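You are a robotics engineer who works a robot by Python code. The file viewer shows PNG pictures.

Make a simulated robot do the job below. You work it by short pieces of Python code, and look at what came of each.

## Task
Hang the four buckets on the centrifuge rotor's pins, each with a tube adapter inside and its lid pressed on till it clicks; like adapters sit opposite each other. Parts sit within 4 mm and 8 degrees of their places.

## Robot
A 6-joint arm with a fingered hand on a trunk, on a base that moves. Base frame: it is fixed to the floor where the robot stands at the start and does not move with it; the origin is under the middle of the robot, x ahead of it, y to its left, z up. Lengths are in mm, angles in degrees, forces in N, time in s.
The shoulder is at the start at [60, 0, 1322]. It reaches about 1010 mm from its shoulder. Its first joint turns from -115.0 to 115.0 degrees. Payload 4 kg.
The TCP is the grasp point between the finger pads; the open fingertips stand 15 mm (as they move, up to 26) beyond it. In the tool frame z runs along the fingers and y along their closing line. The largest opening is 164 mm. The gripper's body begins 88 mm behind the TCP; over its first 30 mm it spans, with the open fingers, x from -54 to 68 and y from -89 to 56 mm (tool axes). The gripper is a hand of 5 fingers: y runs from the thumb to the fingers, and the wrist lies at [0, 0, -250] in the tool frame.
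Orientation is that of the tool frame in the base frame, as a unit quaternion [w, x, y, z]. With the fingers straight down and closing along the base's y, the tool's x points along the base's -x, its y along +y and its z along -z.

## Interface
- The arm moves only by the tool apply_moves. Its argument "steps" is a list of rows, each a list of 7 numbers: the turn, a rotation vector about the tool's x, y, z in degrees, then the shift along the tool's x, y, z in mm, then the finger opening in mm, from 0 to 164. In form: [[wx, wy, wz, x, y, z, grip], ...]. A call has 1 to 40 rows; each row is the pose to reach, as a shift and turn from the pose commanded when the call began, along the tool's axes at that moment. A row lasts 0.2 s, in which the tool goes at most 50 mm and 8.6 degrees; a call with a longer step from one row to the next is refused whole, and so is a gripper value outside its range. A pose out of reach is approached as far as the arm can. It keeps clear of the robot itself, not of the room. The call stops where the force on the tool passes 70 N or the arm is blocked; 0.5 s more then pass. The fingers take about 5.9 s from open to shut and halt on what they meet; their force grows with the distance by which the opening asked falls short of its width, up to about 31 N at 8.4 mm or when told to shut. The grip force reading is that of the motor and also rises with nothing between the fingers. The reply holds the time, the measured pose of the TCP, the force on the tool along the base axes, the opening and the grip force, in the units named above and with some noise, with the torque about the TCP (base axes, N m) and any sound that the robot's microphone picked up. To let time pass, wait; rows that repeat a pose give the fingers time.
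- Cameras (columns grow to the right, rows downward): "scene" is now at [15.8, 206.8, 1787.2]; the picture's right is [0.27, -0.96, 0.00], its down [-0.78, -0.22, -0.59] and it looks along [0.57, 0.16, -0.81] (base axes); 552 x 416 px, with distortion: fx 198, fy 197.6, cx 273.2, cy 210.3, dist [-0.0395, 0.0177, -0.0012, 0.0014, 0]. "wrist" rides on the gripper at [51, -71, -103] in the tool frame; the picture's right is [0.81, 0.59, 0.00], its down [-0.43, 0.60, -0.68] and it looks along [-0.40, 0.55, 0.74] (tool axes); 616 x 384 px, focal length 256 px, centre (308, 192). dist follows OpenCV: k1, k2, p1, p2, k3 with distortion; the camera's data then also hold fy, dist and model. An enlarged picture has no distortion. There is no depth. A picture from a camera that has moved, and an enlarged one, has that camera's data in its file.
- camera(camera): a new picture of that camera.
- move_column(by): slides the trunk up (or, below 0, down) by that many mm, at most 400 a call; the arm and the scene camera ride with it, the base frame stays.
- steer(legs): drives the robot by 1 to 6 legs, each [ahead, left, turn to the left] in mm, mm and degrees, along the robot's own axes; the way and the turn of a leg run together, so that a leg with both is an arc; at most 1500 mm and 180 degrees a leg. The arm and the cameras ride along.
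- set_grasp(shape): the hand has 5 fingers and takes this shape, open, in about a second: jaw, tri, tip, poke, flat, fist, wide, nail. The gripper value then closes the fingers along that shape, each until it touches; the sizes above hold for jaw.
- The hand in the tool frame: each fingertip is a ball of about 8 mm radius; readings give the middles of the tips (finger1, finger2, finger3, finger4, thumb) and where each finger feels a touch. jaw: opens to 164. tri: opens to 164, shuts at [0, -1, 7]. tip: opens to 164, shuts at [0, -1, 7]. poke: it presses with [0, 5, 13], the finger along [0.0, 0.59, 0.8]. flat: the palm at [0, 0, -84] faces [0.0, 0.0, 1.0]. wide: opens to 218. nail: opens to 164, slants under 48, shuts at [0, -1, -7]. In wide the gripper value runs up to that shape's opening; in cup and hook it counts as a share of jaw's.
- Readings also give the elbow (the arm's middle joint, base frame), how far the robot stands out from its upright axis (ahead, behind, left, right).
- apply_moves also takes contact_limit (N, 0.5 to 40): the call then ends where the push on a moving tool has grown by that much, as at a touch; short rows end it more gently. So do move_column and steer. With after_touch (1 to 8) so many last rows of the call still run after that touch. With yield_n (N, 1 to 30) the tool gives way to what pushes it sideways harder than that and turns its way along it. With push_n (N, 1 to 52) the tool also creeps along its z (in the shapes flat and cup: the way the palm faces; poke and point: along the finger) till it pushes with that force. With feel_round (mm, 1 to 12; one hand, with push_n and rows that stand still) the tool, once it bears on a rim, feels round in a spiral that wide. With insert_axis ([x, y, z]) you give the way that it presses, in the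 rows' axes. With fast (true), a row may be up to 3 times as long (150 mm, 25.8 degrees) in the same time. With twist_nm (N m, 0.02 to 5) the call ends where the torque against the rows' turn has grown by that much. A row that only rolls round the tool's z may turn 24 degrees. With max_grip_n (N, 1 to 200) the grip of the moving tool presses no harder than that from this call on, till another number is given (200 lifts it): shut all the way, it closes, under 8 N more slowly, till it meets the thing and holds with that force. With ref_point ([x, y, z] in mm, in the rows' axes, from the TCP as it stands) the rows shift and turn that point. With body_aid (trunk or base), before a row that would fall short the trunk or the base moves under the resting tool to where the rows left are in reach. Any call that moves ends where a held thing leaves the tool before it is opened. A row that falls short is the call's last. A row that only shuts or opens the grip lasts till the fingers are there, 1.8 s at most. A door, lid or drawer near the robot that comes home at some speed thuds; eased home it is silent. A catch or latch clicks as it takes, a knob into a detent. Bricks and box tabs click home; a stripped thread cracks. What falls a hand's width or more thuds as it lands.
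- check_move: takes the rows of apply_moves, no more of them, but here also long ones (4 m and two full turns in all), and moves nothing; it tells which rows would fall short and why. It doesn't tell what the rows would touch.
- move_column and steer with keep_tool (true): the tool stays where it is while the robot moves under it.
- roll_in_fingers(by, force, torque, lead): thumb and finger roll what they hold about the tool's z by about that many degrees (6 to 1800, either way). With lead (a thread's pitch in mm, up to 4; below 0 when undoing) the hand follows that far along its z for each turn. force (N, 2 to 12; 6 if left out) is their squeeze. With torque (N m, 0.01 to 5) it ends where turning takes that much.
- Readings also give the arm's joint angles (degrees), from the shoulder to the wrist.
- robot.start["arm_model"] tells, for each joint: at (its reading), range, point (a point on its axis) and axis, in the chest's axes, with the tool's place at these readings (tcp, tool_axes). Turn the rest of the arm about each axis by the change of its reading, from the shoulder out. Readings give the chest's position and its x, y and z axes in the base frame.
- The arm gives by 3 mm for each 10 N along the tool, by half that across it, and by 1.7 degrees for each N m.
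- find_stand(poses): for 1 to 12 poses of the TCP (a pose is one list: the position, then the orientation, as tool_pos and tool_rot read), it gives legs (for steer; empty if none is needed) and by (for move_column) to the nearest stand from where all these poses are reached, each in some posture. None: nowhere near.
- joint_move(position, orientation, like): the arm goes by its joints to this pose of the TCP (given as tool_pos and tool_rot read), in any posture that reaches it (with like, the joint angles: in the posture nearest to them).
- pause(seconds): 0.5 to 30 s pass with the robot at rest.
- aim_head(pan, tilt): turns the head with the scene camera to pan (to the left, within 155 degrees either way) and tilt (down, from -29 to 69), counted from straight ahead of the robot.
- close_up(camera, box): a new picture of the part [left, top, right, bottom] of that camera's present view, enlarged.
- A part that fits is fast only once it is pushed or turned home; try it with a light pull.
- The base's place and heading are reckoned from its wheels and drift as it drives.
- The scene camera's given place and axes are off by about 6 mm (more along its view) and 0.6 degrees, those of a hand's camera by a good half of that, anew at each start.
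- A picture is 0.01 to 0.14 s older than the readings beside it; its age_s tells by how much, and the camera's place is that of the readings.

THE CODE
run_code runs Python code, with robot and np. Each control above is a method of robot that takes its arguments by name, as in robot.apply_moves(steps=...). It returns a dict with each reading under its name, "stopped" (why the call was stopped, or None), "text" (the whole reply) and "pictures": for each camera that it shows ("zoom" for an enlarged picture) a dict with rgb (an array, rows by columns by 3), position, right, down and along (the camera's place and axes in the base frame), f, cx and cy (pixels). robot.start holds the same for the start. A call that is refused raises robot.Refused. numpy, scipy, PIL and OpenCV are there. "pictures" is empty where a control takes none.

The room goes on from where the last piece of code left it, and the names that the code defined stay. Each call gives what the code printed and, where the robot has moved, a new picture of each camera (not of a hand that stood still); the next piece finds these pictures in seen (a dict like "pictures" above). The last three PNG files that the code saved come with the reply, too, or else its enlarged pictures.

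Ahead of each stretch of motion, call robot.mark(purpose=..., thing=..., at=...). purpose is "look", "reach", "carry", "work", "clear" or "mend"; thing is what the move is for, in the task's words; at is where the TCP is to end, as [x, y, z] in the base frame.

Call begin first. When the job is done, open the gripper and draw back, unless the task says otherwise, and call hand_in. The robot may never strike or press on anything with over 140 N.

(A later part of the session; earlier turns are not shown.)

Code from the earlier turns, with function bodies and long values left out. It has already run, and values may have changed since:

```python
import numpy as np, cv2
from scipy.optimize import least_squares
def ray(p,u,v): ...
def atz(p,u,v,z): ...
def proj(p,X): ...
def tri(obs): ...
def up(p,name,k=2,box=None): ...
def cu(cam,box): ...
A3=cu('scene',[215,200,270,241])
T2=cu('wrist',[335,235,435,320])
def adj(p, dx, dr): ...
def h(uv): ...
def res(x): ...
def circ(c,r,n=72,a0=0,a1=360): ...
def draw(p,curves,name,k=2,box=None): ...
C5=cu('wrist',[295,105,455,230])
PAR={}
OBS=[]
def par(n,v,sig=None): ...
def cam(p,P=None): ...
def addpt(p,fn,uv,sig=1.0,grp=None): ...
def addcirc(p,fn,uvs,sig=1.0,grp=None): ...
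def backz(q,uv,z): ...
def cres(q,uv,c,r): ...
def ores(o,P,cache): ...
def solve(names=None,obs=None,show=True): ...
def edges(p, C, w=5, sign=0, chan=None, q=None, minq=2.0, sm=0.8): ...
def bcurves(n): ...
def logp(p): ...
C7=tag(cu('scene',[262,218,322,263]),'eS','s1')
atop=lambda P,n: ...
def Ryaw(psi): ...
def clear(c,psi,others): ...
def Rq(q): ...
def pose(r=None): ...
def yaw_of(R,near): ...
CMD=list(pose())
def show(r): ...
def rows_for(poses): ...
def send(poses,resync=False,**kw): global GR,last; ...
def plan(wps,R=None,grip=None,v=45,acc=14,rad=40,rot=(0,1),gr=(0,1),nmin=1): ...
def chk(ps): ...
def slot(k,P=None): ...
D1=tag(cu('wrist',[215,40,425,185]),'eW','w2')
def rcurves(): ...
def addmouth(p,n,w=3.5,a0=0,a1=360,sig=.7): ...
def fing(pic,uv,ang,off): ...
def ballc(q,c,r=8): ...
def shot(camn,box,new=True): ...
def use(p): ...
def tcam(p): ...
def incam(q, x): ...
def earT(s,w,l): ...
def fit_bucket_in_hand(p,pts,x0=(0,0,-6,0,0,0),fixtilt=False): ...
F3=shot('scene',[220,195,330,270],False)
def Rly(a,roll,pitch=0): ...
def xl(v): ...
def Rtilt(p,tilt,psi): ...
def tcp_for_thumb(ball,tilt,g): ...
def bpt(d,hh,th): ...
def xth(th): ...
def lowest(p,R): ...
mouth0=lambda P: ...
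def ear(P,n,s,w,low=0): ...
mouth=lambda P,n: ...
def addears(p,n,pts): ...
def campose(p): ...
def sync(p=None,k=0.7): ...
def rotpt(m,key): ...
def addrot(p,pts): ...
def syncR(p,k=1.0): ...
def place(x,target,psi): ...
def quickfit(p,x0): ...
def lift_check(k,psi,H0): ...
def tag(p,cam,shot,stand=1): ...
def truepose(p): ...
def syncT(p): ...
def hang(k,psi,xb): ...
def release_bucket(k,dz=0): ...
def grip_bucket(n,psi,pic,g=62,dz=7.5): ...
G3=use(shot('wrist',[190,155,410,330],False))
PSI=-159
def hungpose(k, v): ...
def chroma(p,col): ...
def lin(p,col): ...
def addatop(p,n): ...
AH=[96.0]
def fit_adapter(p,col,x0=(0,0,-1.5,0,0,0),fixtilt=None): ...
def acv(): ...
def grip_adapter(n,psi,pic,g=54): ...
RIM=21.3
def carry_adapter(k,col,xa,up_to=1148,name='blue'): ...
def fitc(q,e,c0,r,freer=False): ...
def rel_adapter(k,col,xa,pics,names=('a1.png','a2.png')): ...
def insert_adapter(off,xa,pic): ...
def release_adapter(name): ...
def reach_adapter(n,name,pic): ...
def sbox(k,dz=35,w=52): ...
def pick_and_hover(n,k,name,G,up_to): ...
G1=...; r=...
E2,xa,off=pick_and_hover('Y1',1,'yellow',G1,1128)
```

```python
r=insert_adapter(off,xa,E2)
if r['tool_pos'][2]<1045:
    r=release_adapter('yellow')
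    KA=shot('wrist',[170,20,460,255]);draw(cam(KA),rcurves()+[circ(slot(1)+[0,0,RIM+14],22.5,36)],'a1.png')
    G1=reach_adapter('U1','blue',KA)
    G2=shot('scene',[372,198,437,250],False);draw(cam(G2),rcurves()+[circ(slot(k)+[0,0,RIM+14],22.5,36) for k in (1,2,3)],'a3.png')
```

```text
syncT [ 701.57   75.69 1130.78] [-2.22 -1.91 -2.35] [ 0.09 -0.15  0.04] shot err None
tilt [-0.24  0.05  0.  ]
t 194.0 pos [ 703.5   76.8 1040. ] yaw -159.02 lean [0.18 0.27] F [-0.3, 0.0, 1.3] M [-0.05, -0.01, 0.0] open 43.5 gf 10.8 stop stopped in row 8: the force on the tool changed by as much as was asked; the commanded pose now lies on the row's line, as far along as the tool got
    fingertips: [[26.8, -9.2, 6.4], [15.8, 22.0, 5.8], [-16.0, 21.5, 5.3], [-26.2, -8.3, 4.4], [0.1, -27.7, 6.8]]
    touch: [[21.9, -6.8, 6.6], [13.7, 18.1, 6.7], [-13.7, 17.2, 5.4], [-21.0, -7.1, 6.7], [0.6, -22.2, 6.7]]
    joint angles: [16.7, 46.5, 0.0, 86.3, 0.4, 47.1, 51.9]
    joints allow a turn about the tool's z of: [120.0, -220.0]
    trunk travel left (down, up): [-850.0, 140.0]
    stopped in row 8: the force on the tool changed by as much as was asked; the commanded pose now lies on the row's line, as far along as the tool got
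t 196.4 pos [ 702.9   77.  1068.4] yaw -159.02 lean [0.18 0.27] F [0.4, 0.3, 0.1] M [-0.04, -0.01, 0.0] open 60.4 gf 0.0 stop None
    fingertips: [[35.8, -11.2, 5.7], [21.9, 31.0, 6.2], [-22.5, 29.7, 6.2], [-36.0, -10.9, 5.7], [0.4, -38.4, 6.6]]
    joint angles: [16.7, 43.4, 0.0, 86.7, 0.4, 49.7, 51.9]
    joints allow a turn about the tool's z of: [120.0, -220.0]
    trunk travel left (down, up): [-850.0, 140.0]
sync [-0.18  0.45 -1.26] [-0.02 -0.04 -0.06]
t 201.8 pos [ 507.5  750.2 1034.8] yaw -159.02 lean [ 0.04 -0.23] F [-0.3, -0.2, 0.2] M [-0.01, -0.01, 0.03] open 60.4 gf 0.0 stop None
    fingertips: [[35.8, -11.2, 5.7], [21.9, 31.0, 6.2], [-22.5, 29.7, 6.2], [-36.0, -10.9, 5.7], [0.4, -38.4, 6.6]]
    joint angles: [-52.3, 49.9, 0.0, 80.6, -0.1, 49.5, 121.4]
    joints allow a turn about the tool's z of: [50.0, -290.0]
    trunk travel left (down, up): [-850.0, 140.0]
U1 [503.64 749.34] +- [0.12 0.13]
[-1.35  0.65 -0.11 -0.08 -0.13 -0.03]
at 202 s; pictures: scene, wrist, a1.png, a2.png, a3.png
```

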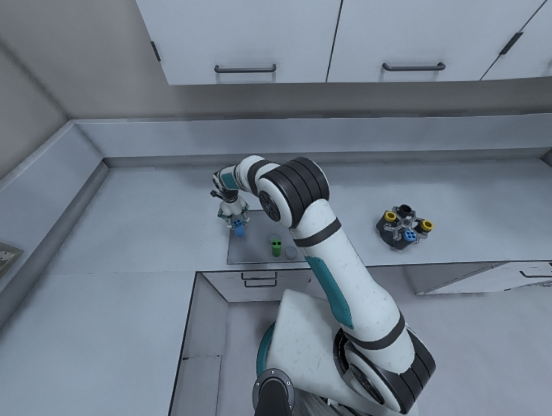

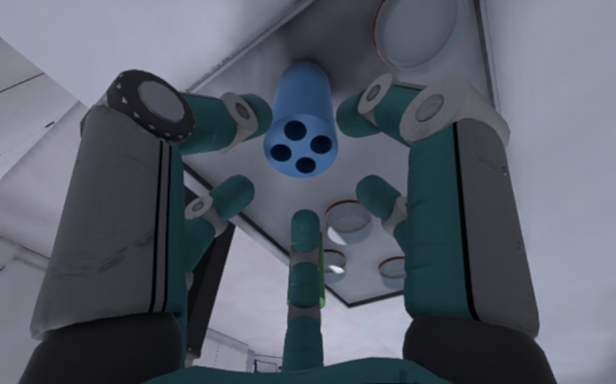

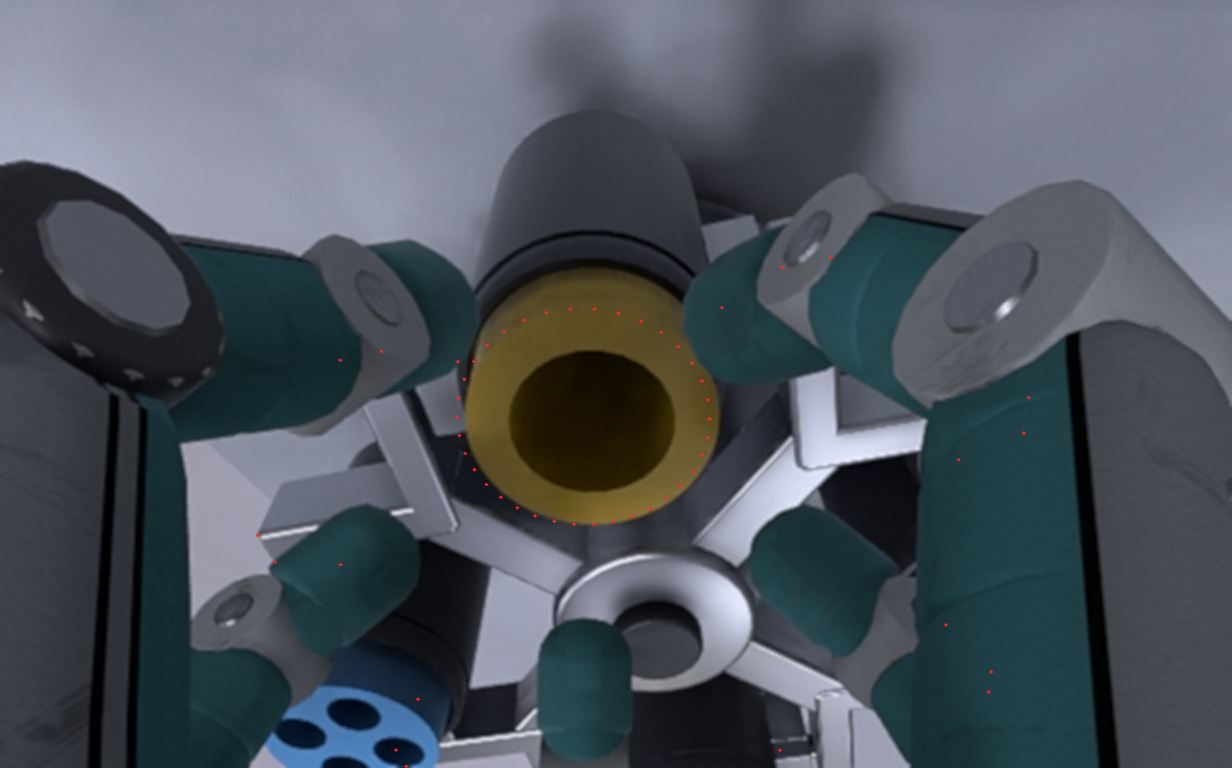

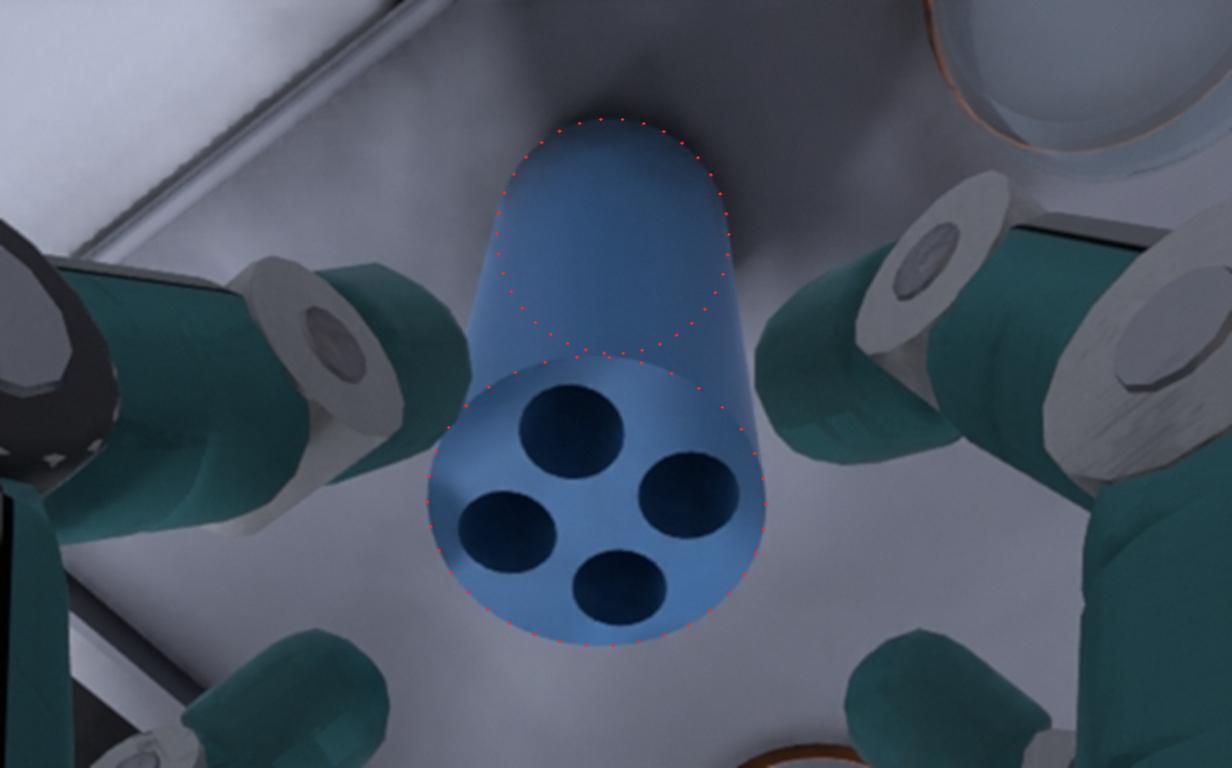

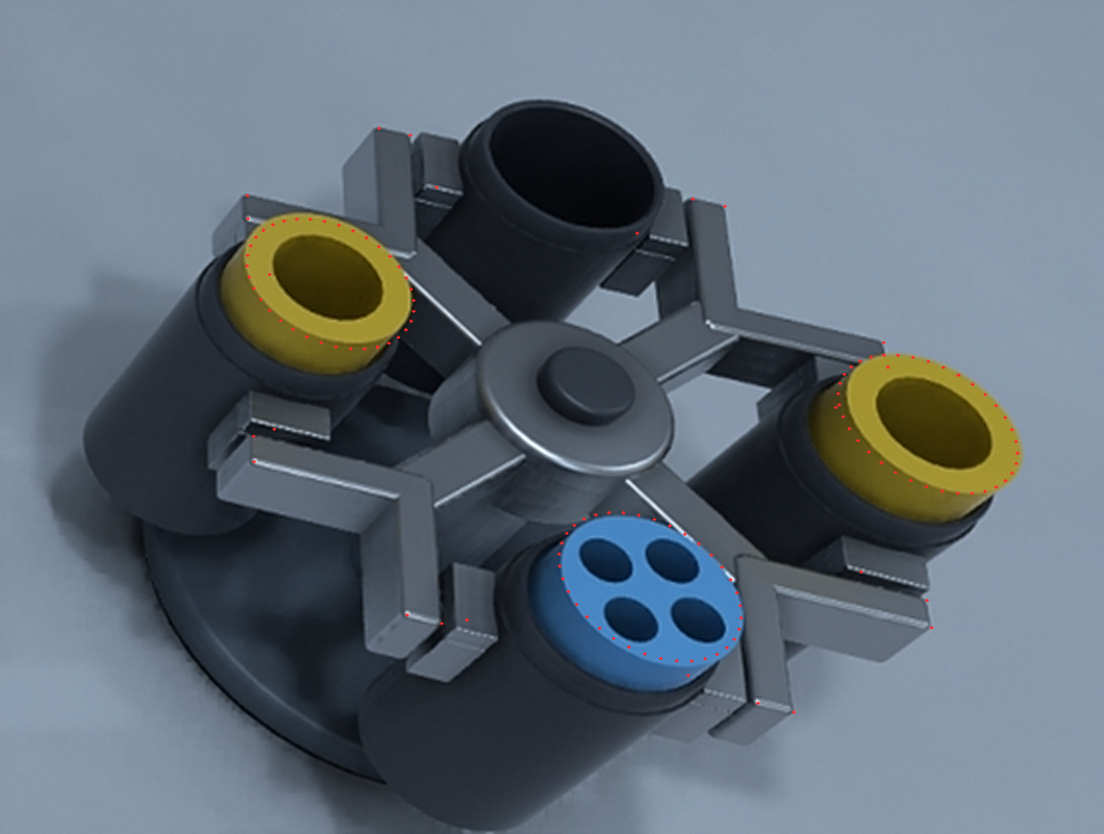

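```python
LW1=shot('wrist',[305,190,415,290],False)
chk([([*slot(0)[:2],1154],Ryaw(PSI),39)])
E2,xa,off=pick_and_hover('U1',0,'blue',G1,1075);print(off)
LS1=shot('scene',[260,224,320,264],False);LS2=shot('scene',[222,202,262,232],False);up(LS1,'a3.png')
```

```text
every row is in reach
fingertips at the last pose, as now bent (base frame): [[808.0, 20.0, 1147.0], [810.0, -25.0, 1147.0], [769.0, -40.0, 1147.0], [741.0, -6.0, 1147.0], [765.0, 32.0, 1146.0]]
syncT [ 506.42  750.41 1035.  ] [2.83 1.08 1.  ] [-0.22 -0.17  0.03] shot err [-1.35  0.65 -0.11 -0.08 -0.13 -0.03]
t 204.3 pos [ 503.2  748.6 1000.8] yaw -158.91 lean [-0.27  0.18] F [-0.8, -0.3, -0.3] M [0.03, 0.03, 0.02] open 45.1 gf 11.0 stop None
    fingertips: [[25.9, -8.7, 6.2], [15.3, 21.6, 4.2], [-16.8, 22.5, 4.1], [-26.5, -8.9, 5.2], [0.0, -28.4, 5.0]]
    touch: [[21.1, -7.1, 6.6], [11.6, 16.9, 4.1], [-13.7, 16.8, 4.7], [-21.4, -6.8, 4.8], [0.4, -22.9, 4.7]]
    joint angles: [-52.4, 52.7, 0.0, 80.9, 0.5, 46.1, 121.1]
    joints allow a turn about the tool's z of: [50.0, -290.0]
    trunk travel left (down, up): [-850.0, 140.0]
adapter in hand [ 0.9  -0.4  -2.21 -0.52 -0.39 95.5 ] rms 0.44 38 11 24
27
t 211.2 pos [ 776.    -4.7 1127.6] yaw -158.91 lean [-0.27  0.18] F [-0.3, 0.6, -0.8] M [0.01, -0.02, -0.01] open 44.9 gf 11.0 stop None
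    fingertips: [[25.9, -9.4, 6.0], [15.3, 21.6, 4.2], [-16.8, 22.5, 4.1], [-26.5, -8.9, 5.2], [0.0, -28.4, 5.0]]
    touch: [[20.4, -7.5, 6.1], [13.3, 16.6, 4.7], [-14.6, 17.5, 4.5], [-20.6, -6.7, 4.5], [1.3, -22.7, 4.7]]
    joint angles: [21.3, 55.0, 0.0, 56.7, 0.2, 68.5, 47.5]
    joints allow a turn about the tool's z of: [120.0, -220.0]
    trunk travel left (down, up): [-850.0, 140.0]
adapter in hand [ 0.82 -0.52 -2.13 -0.39 -0.09 95.5 ] rms 0.39 39 12 24
eW foot [ 776.1    -3.83 1034.95] mouth [ 778.86   -3.17 1026.96] diff [-2.76 -0.65  7.99] radii 22.49 22.92 res 0.26 0.44 40 39
eS foot [ 775.19   -2.12 1034.95] mouth [ 780.07   -2.38 1026.96] diff [-4.89  0.26  7.99] radii 22.46 23.6 res 0.01 0.24 40 40
offset [-3.01 -1.26 -1.91] resid [-0.25  0.86  0.41 -1.43 -2.38]
[-3.01 -1.26  6.08]
at 214 s; pictures: scene, wrist, a1.png, a2.png, a3.png
```

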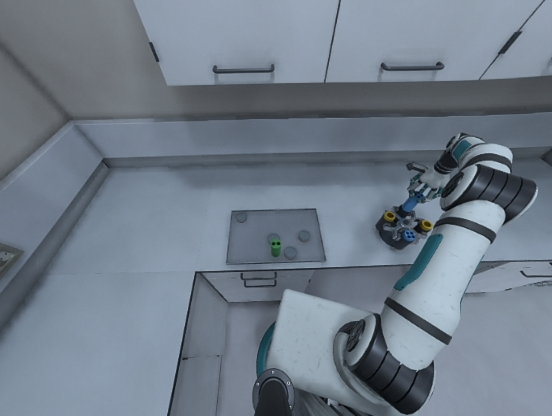

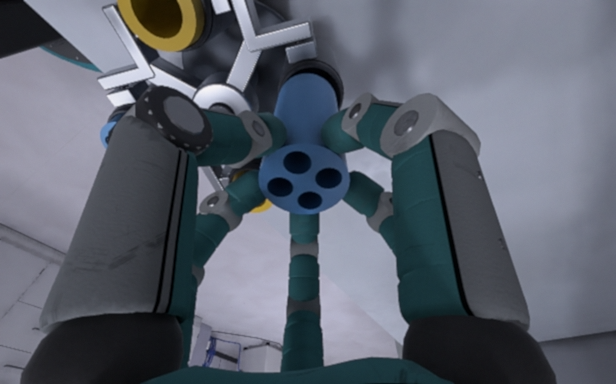

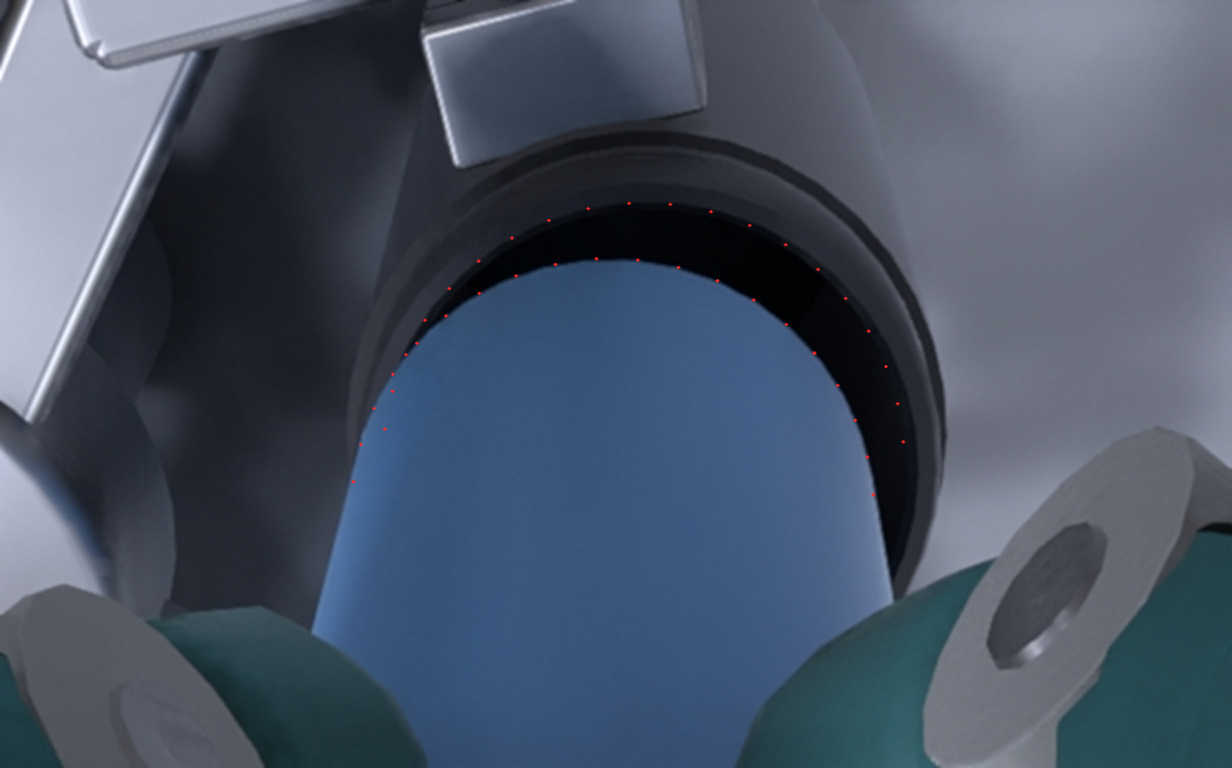

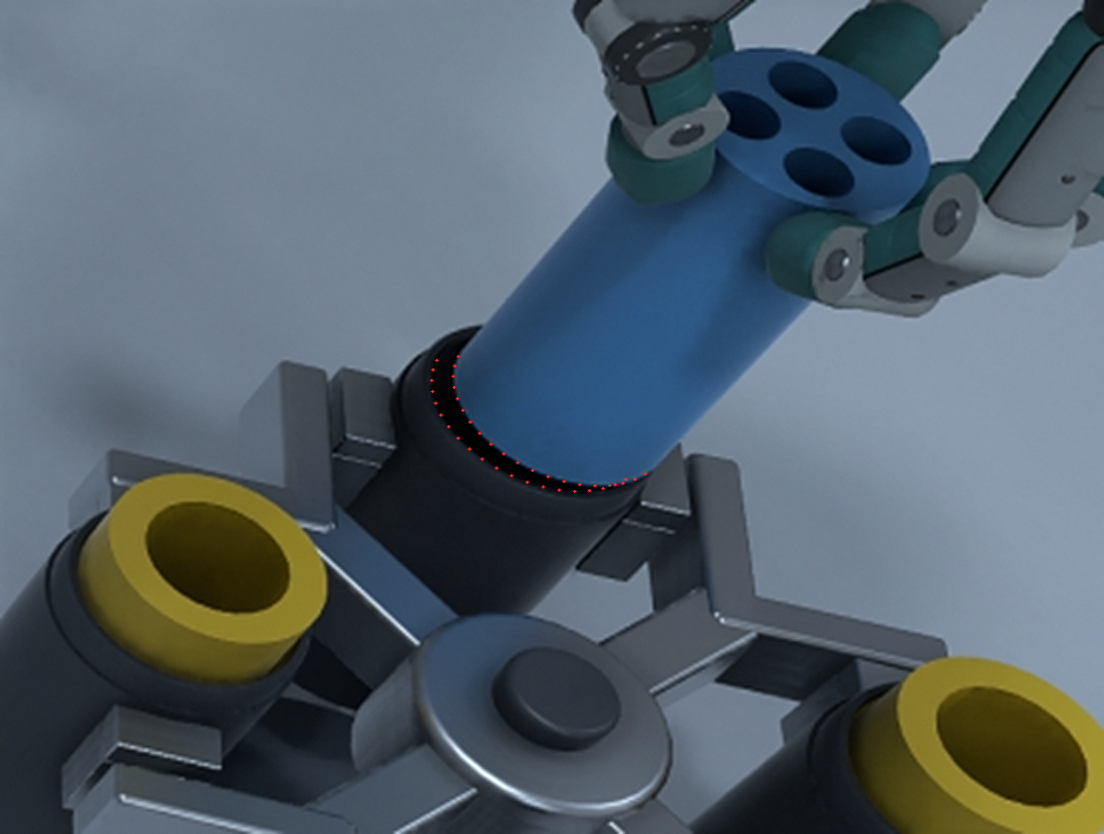

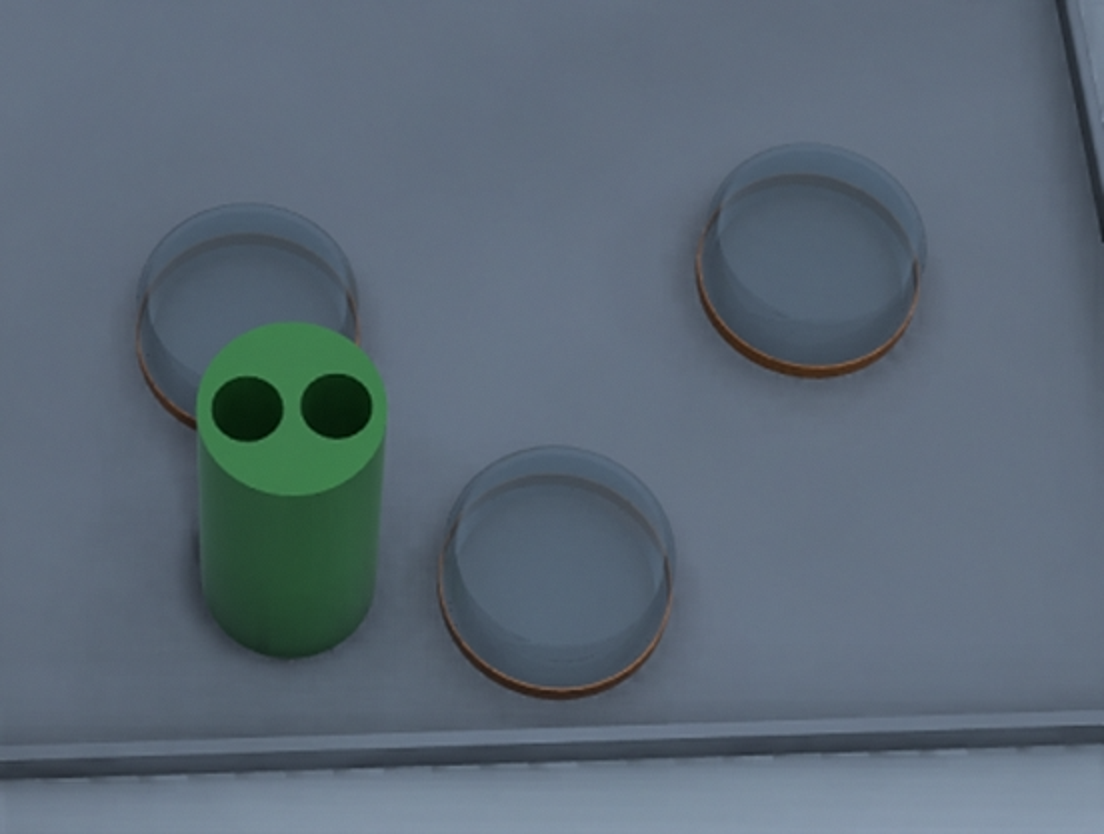

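```python
def insert_adapter(off,xa,pic):
    syncT(pic);p,R=CMD;base=p-off;D=AH[0]-13.5
    return send([(base+[0,0,d],R,39) for d in (off[2]-.7,2,-3,-40,-D+9,-D+5,-D+2,-D)],contact_limit=4)
r=insert_adapter(off,xa,E2)
if r['tool_pos'][2]<1045:
    r=release_adapter('blue')
    KA=shot('wrist',[170,20,460,255]);draw(cam(KA),rcurves()+[circ(slot(0)+[0,0,RIM+14],22.5,36)],'a1.png')
ZF=PAR['bk'][0]-90
LID={}
for n,p,uv in (('L2',LS1,(248,338)),('L3',LS1,(556,587)),('L4',LS1,(808,276))): LID[n]=atz(cam(p),*h(uv),ZF+2)
LID['L1']=np.array([595,773,ZF+2])
for n,p in (('L1',LS2),('L2',LS1),('L3',LS1),('L4',LS1)):
    q=cam(p);c=LID[n].copy();c[2]=ZF;d=q['position']-c;a=np.degrees(np.arctan2(d[1],d[0]))
    for w in (6,3):
        e=edges(lin(p,'L'),circ(c,30,50,a-88,a+88),w=w,sign=-1,q=q,minq=3);c,rr,res_=fitc(q,e,c,30,n!='L2')
    print(n,c,rr,res_,len(e));LID[n]=c
def lcv(n): return [circ(LID[n],30,36),circ(LID[n]+[0,0,4],30,36),circ(LID[n]+[0,0,25],29,36)]
draw(cam(D1),lcv('L1'),'a2.png',k=4,box=(1300,780,2150,1536));draw(cam(G3),lcv('L2')+lcv('L4'),'a3.png',k=4,box=(450,0,1250,620))
```

```text
syncT [ 775.87   -4.22 1128.23] [-3.1  -0.99 -5.52] [ 0.36 -0.17  0.  ] shot err None
t 221.0 pos [ 779.1   -4.4 1041.6] yaw -159.02 lean [-0.4   0.28] F [-0.3, 1.1, 1.4] M [0.06, 0.05, -0.01] open 45.4 gf 11.5 stop None
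    fingertips: [[25.9, -9.4, 6.0], [15.3, 21.6, 4.2], [-16.5, 21.8, 5.7], [-25.8, -7.6, 4.7], [0.0, -28.4, 5.0]]
    touch: [[20.4, -8.1, 6.2], [13.2, 17.6, 5.2], [-12.9, 17.3, 4.8], [-20.7, -7.5, 5.9], [1.3, -21.5, 4.9]]
    joint angles: [21.2, 62.5, 0.0, 55.9, 0.2, 61.9, 47.6]
    joints allow a turn about the tool's z of: [120.0, -220.0]
    trunk travel left (down, up): [-850.0, 140.0]
t 223.4 pos [ 778.    -3.3 1069.3] yaw -159.02 lean [-0.18  0.32] F [0.3, 0.1, -0.3] M [-0.03, 0.03, 0.02] open 59.0 gf 0.1 stop None
    fingertips: [[36.4, -11.7, 6.4], [21.9, 29.8, 7.0], [-22.2, 29.7, 7.9], [-35.2, -10.9, 7.0], [0.4, -37.5, 6.4]]
    joint angles: [21.2, 59.7, 0.0, 56.6, 0.3, 63.9, 47.7]
    joints allow a turn about the tool's z of: [120.0, -220.0]
    trunk travel left (down, up): [-850.0, 140.0]
L1 [596.01 775.21 903.6 ] 29.489383484147602 0.11593274682381025 50
L2 [515.34 576.74 903.6 ] 30.00000246590384 0.20951160629823987 19
L3 [468.53 482.02 903.6 ] 30.221672256872505 0.24645741688860578 50
L4 [572.99 435.49 903.6 ] 29.751399069942444 0.15633516103570175 50
at 223 s; pictures: scene, wrist, a1.png, a2.png, a3.png
```

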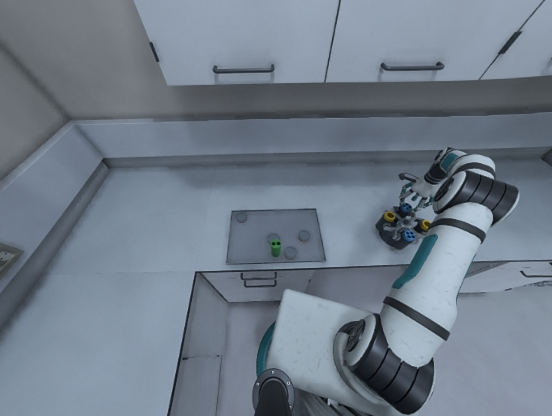

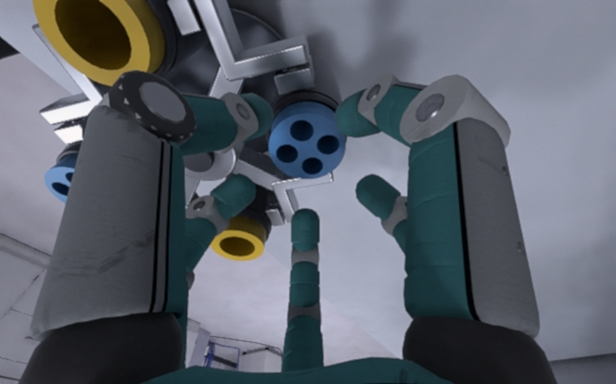

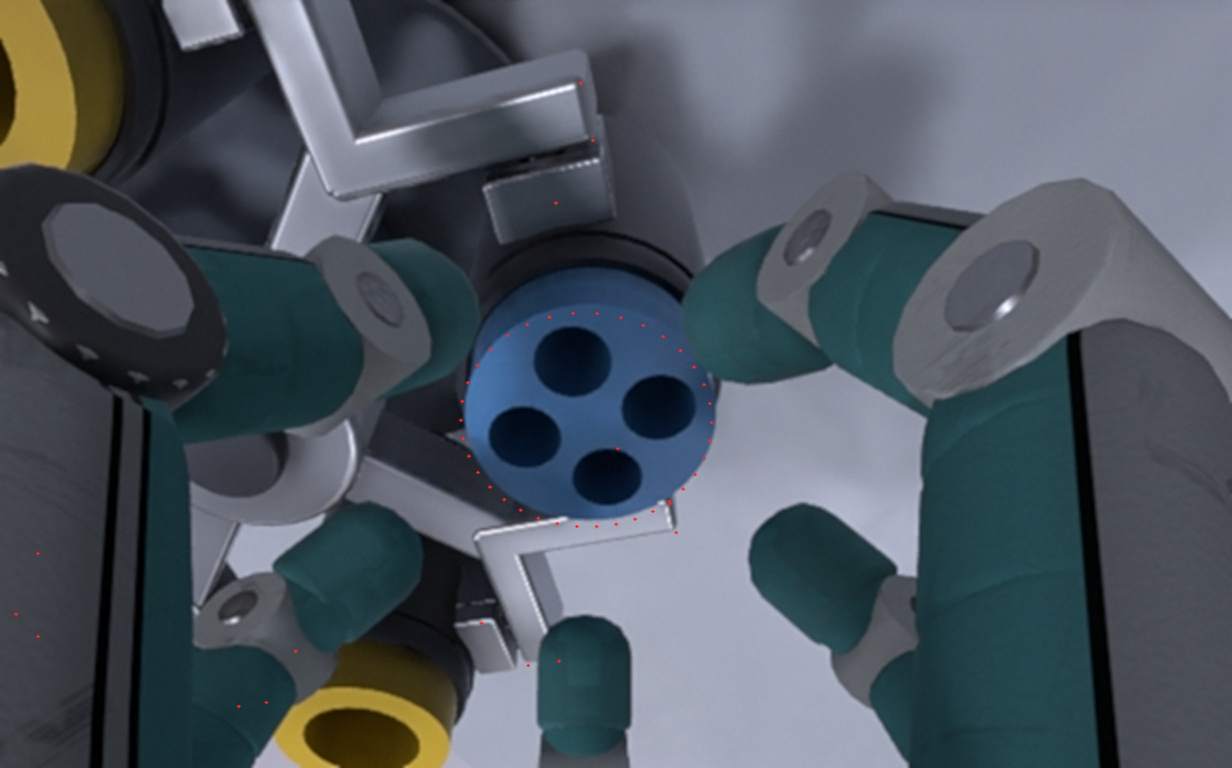

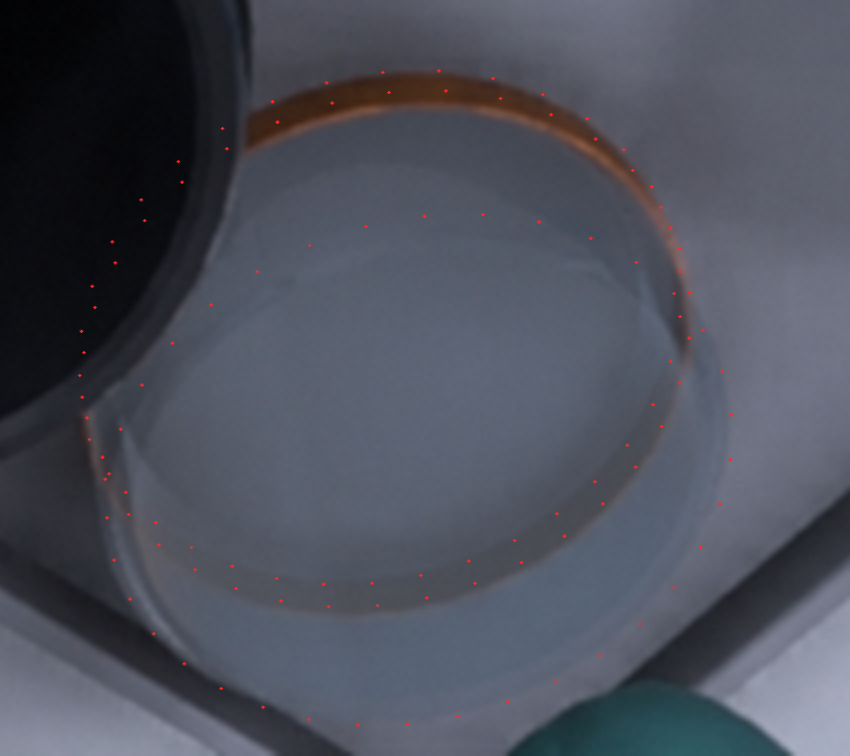

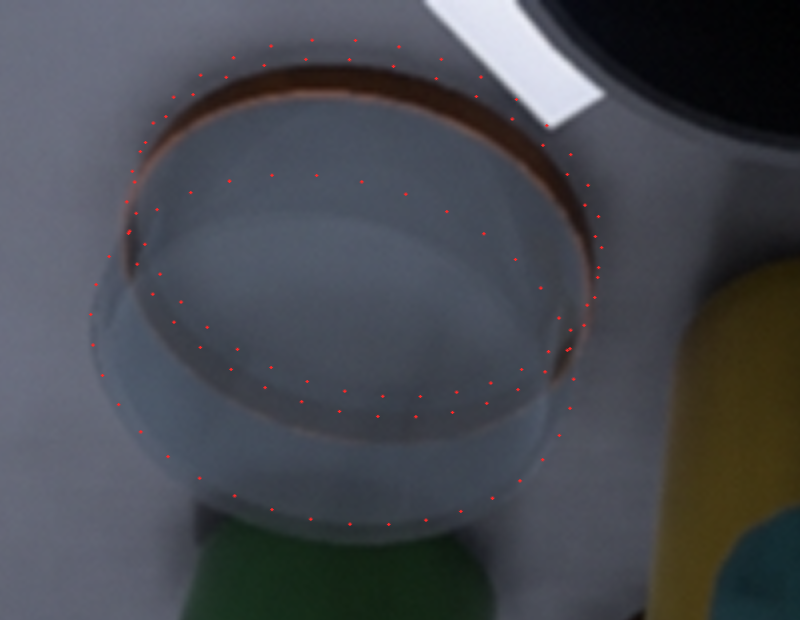

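```python
par('lid',[904.5,29.4,5.0])
for n in LID: par(n,LID[n][:2])
PAR['L2'][:]=[513,577.5]
for p in (LS1,LS2,LW1): use(p)
ring=lambda P,n,t=0:([P[n][0],P[n][1],P['lid'][0]+t*P['lid'][2]],P['lid'][1])
views=[(LS1,'234'),(LS2,'1'),(D1,'1'),(G3,'2'),(C5,'4'),(C7,'3'),(A3,'3'),(LW1,'2'),(T2,'4')]
for w in (5,2.5):
    OBS[:]=[o for o in OBS if o['grp'] not in LID]
    for p,ns in views:
        for n in ns:
            n='L'+n;d=p['position'][:2]-PAR[n];a=np.degrees(np.arctan2(d[1],d[0]))
            e=edges(lin(p,'L'),circ(*ring(PAR,n),50,a-85,a+85),w=w,sign=-1,minq=3)
            if len(e)>8: addcirc(p,lambda P,n=n:ring(P,n),e,.7,grp=n)
    solve(['lid','L1','L2','L3','L4',LS1['shot'],LW1['shot']],obs=[o for o in OBS if o['grp'] in LID],show=w<3)
def lcv(n): 
    c,r=ring(PAR,n);c=np.array(c);return [circ(c,r,36),circ(c+[0,0,5],r,36),circ(c+[0,0,24],r-1,36)]
draw(cam(D1),lcv('L1'),'a2.png',k=4,box=(1300,780,2150,1536));draw(cam(G3),lcv('L2')+lcv('L4'),'a3.png',k=4,box=(450,0,1250,620))
for n in ('L2','L3'): d=PAR['G']-PAR[n];print(n,np.linalg.norm(d),np.degrees(np.arctan2(d[1],d[0])))
print([atz(cam(F3),*h(uv),913) for uv in ((119,194),(962,171),(1067,692),(60,727))])
```

```text
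lid [905.92  29.56   5.  ] +- [  0.21   0.08 200.  ]
L1 [595.74 773.97] +- [0.13 0.19]
L2 [513.65 575.81] +- [0.17 0.14]
L3 [466.73 481.62] +- [0.13 0.11]
L4 [571.84 434.83] +- [0.14 0.21]
L2 67.9196848595984 -155.71366198847198
L3 67.93059656287497 102.74839450705367
[array([621.54, 841.92, 913.  ]), array([757.59, 404.11, 913.  ]), array([474.45, 315.18, 913.  ]), array([336.93, 752.86, 913.  ])]
at 223 s; pictures: a2.png, a3.png
```

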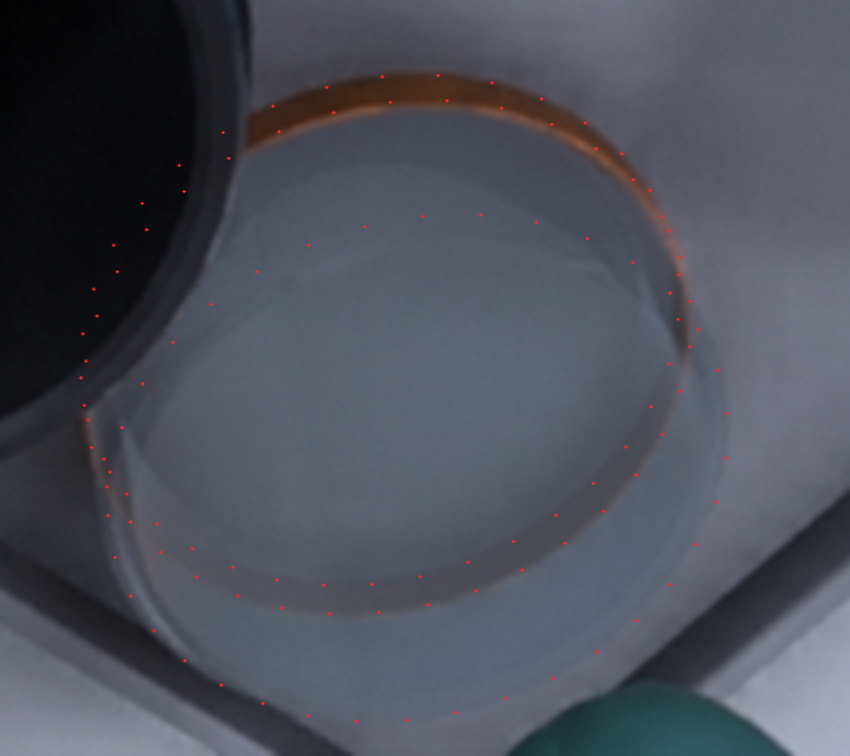

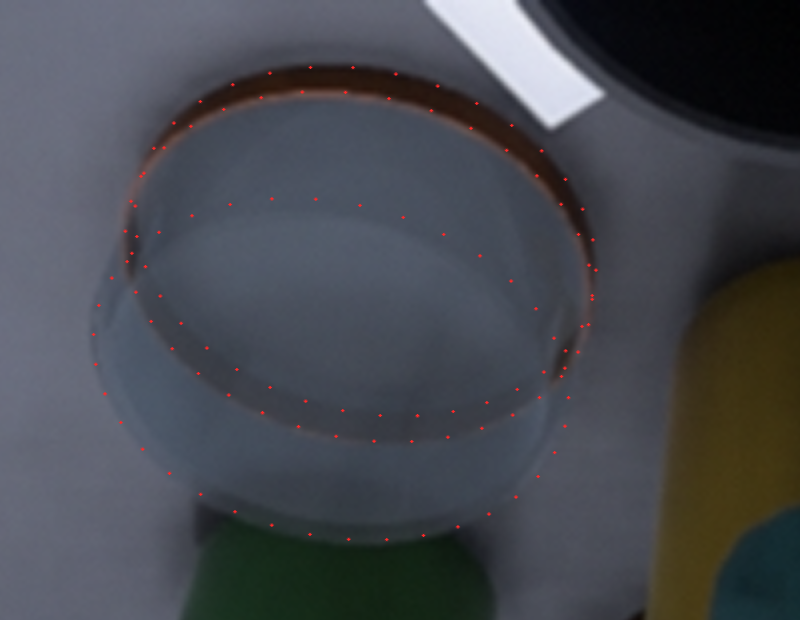

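```python
def addring(p,n,arc=75):
    use(p);d=p['position'][:2]-PAR[n];a=np.degrees(np.arctan2(d[1],d[0]))
    for w in (10,3):
        OBS[:]=[o for o in OBS if not(o['p'] is p and o['grp']==n)]
        e=edges(lin(p,'L'),circ(*ring(PAR,n),40,a-arc,a+arc),w=w,sign=-1,minq=3)
        addcirc(p,lambda P:ring(P,n),e,.7,grp=n);solve([n,p['shot']],obs=[o for o in OBS if o['grp']==n],show=w==3)
def reach_lid(n,psi,pic,zh,zmid):
    a=PAR[n];syncR(pic,.6)
    robot.mark(purpose='reach',thing='lid',at=[a[0],a[1],927.5])
    c=CMD[0];d=np.array([a[0]-c[0],a[1]-c[1]]);L=np.linalg.norm(d);d/=L
    ps=plan([[*(c[:2]+min(190,.45*L)*d),1088],[*(a[:2]-(25 if zh<1000 else 60)*d),zmid],[a[0],a[1],zh]],Ryaw(psi),72,v=46,acc=12,rad=70)
    send(ps);G=shot('wrist',[185,15 if zh<1000 else 0,425,185 if zh<1000 else 150]);addring(G,n,60);print(PAR[G['shot']])
    draw(cam(G),lcv(n),'a2.png');return G
G1=reach_lid('L4',PSI,KA,962,1000)
```

```text
sync [-0.47  0.2  -0.84] [-0.01  0.08  0.03]
t 227.6 pos [574.7 433.3 961.6] yaw -159.13 lean [0.34 0.06] F [0.4, -0.2, -0.5] M [0.01, 0.01, -0.01] open 70.4 gf 0.0 stop None
    fingertips: [[41.5, -14.2, 6.7], [25.3, 35.9, 7.1], [-26.3, 36.0, 7.5], [-41.0, -13.0, 7.3], [0.5, -44.5, 6.8]]
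    joint angles: [-22.0, 42.5, 0.0, 110.4, -0.1, 26.7, 91.0]
    joints allow a turn about the tool's z of: [80.0, -260.0]
    trunk travel left (down, up): [-850.0, 140.0]
L4 [571.87 434.83] +- [0.11 0.11]
[-0.86  0.24 -0.02 -0.03 -0.11 -0.03]
at 228 s; pictures: scene, wrist, a2.png
```

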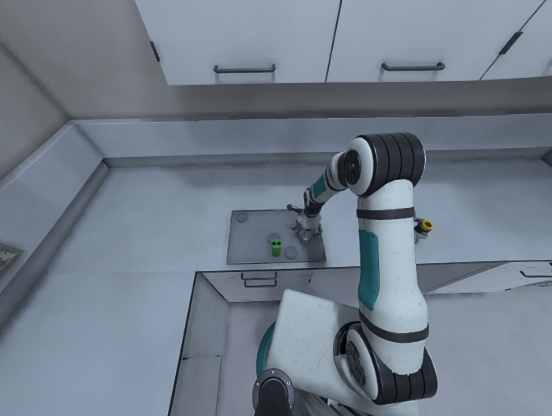

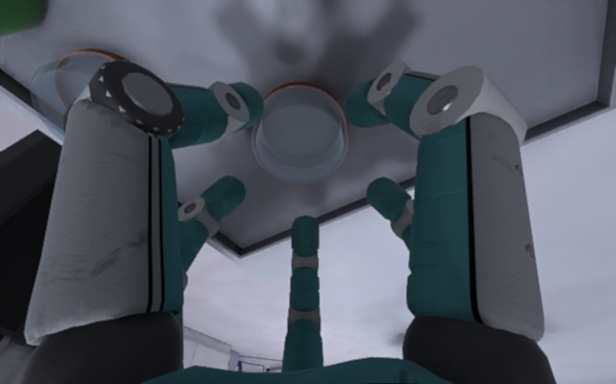

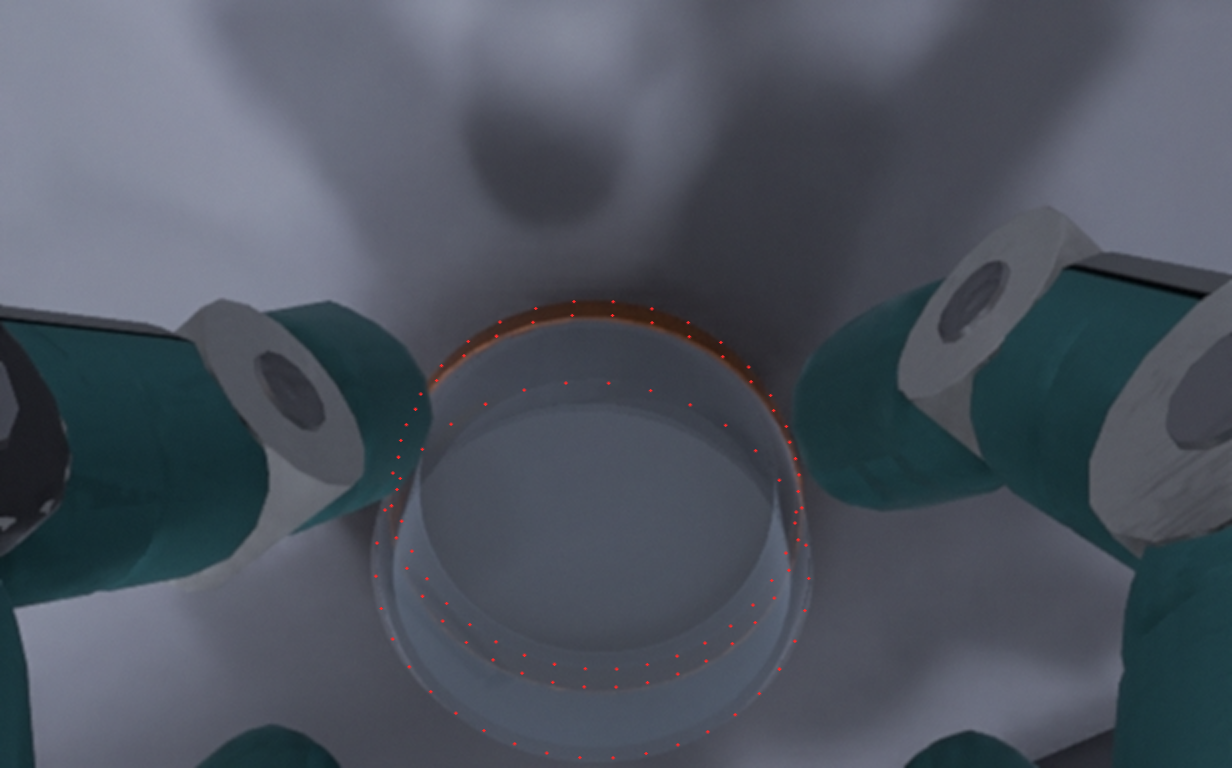

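```python
GL=48
def grip_lid(n,psi,pic,z=927.5,g=66):
    syncT(pic);b=PAR[n];c=CMD[0]
    ps=plan([[b[0],b[1],c[2]-13],[b[0],b[1],z]],Ryaw(psi),g,v=18,acc=7,rad=6,gr=(0,.4))
    ps+=[(ps[-1][0],ps[-1][1],GL)]
    return send(ps,max_grip_n=11)
r=grip_lid('L4',PSI,G1)
H0=shot('wrist',[205,100,405,235]);draw(cam(H0),lcv('L4'),'a1.png')
```

```text
syncT [574.58 433.96 962.68] [ 2.74 -0.87  0.68] [-0.04  0.17  0.02] shot err [-0.86  0.24 -0.02 -0.03 -0.11 -0.03]
t 230.7 pos [572.4 434.6 927.4] yaw -159.02 lean [ 0.13 -0.09] F [-0.9, 0.1, 0.8] M [0.02, 0.02, 0.02] open 55.5 gf 11.3 stop None
    fingertips: [[32.0, -10.9, 6.2], [19.5, 27.3, 5.8], [-20.0, 27.6, 5.1], [-32.8, -11.8, 5.0], [-0.4, -34.0, 5.8]]
    touch: [[27.5, -10.0, 5.7], [16.3, 23.0, 5.6], [-16.4, 22.2, 6.2], [-27.4, -10.0, 5.6], [-1.7, -28.9, 5.1]]
    joint angles: [-22.2, 47.2, 0.0, 109.1, -0.2, 23.5, 91.4]
    joints allow a turn about the tool's z of: [80.0, -260.0]
    trunk travel left (down, up): [-850.0, 140.0]
at 231 s; pictures: scene, wrist, a1.png
```

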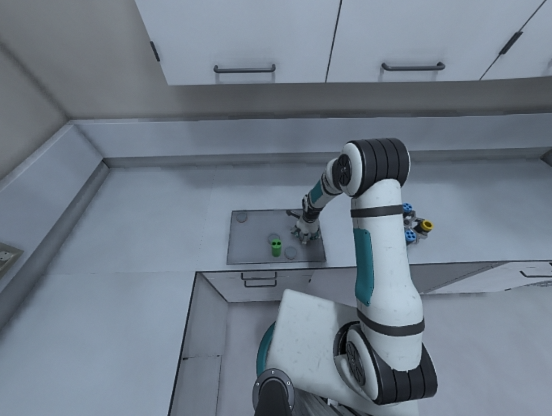

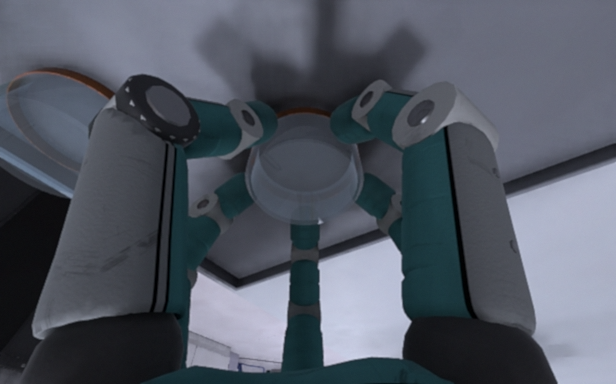

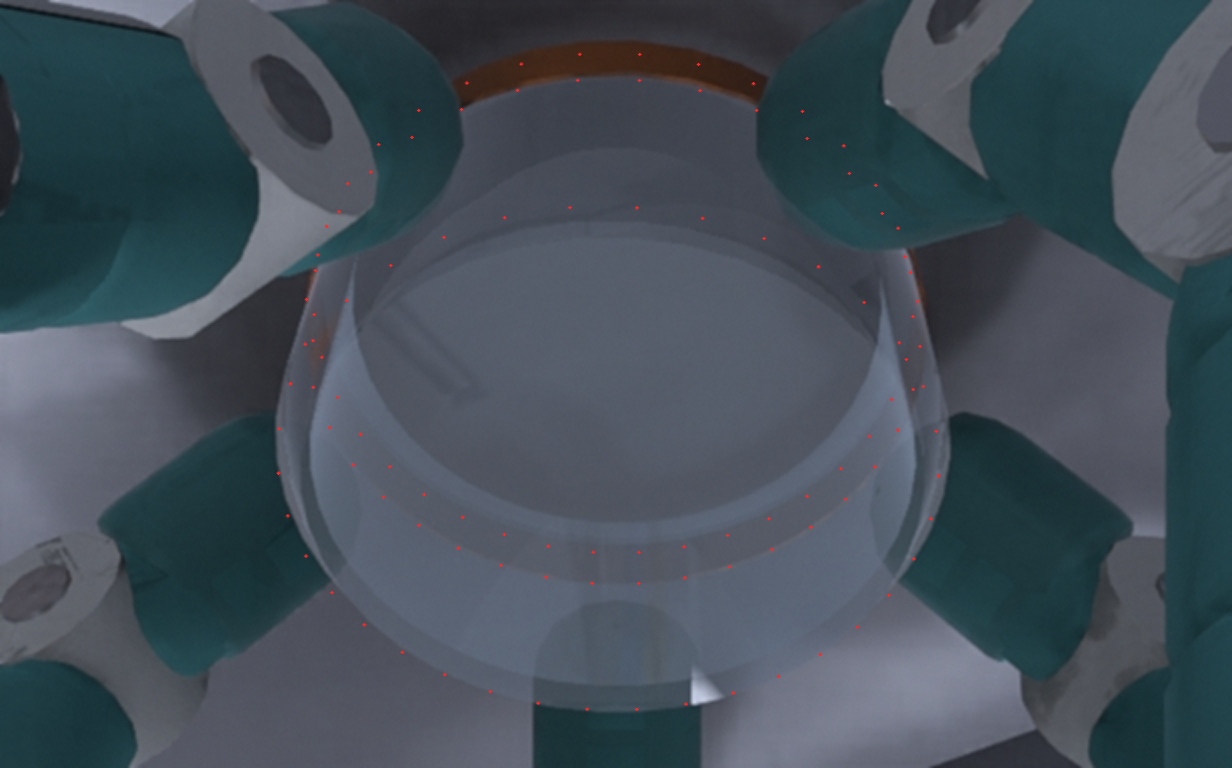

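```python
LG=[28.9,30.0,25.5]  # top radius, ring radius, height
def fit_lid(p,x0=(0,0,-2.5),cal=False):
    q=tcam(p);x=np.r_[x0[:3],LG[0],LG[2]]
    for w in (8,3):
        c=x[:3]
        e1=np.vstack([edges(p,circ(c,x[3],8,a-12,a+12),w=w,sign=0,q=q,minq=.8).reshape(-1,2) for a in (25,54,126,198,227)])
        e2=edges(lin(p,'L'),circ(c+[0,0,x[4]],LG[1],20,-54-24,-54+24),w=w,sign=-1,q=q,minq=2)
        f=lambda x:np.concatenate([cres(q,e1,x[:3],x[3]),cres(q,e2,x[:3]+[0,0,x[4]],LG[1]),[(x[3]-LG[0])/(.5 if cal else .001),(x[4]-LG[2])/(2 if cal else .001),(x[2]-x0[2])/(.3 if cal else 1)]])
        r=least_squares(f,x,loss='cauchy');x=r.x
    print('lid in hand',x,'med',np.median(np.abs(r.fun)).round(2),len(e1),len(e2));return x
xl_=fit_lid(H0,(0,0,-2.6),True);LG[0],LG[2]=xl_[3:5]
def lidcv(x): return [circ(x[:3],LG[0],36),circ(x[:3]+[0,0,LG[2]],LG[1],36)]
draw(tcam(H0),lidcv(xl_),'a3.png')
def carry_lid(k,x,psi,up_to=985):
    s=slot(k);c=CMD[0];zt=s[2]+RIM+28+x[2]+LG[2]
    robot.mark(purpose='carry',thing='lid',at=[s[0],s[1],zt-30])
    d=s[:2]-c[:2];L=np.linalg.norm(d);d/=L
    wp=[[c[0],c[1],up_to],[*(s[:2]-(260 if k in(0,3) else 170)*d),zt+16],[s[0],s[1],zt+16],[s[0],s[1],zt]]
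    ps=plan(wp,Ryaw(psi),GL,v=44,acc=10,rad=[35,70,16],rot=(.25,.95));print(len(ps))
    return send(ps)
r=carry_lid(2,xl_,PSI)
E2=shot('wrist',[205,100,405,235]);E6=shot('wrist',[200,10,440,160],False);E3=shot('scene',sbox(2),False)
xl_=fit_lid(E2,xl_)
def wl(x,p):
    a,R=truepose(p);return [R.apply(C)+a for C in lidcv(x)]
for p,f in ((E6,'a1.png'),(E3,'a2.png')): draw(cam(p),rcurves()+[circ(slot(2)+[0,0,RIM],23,36),circ(slot(2)+[0,0,RIM-8],26,36)]+wl(xl_,E2)[1:],f)
```

```text
lid in hand [ 0.69  0.1  -2.59 29.11 22.19] med 0.24 35 20
16
t 235.1 pos [ 620.2    2.7 1075.9] yaw -159.02 lean [ 0.13 -0.09] F [0.4, 0.5, 0.2] M [-0.02, -0.01, -0.03] open 55.1 gf 11.4 stop None
    fingertips: [[32.0, -10.9, 6.2], [19.5, 27.3, 5.8], [-20.0, 27.6, 5.1], [-32.8, -11.8, 5.0], [-0.4, -34.0, 5.8]]
    touch: [[27.8, -10.5, 6.1], [17.5, 23.2, 5.8], [-17.0, 23.0, 6.1], [-27.3, -10.0, 5.5], [-1.1, -28.8, 5.2]]
    joint angles: [26.4, 36.3, 0.0, 98.3, 0.1, 45.1, 42.5]
    joints allow a turn about the tool's z of: [130.0, -210.0]
    trunk travel left (down, up): [-850.0, 140.0]
lid in hand [ 0.81 -0.02 -2.52 29.11 22.19] med 0.23 36 20
at 235 s; pictures: scene, wrist, a3.png, a1.png, a2.png
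```

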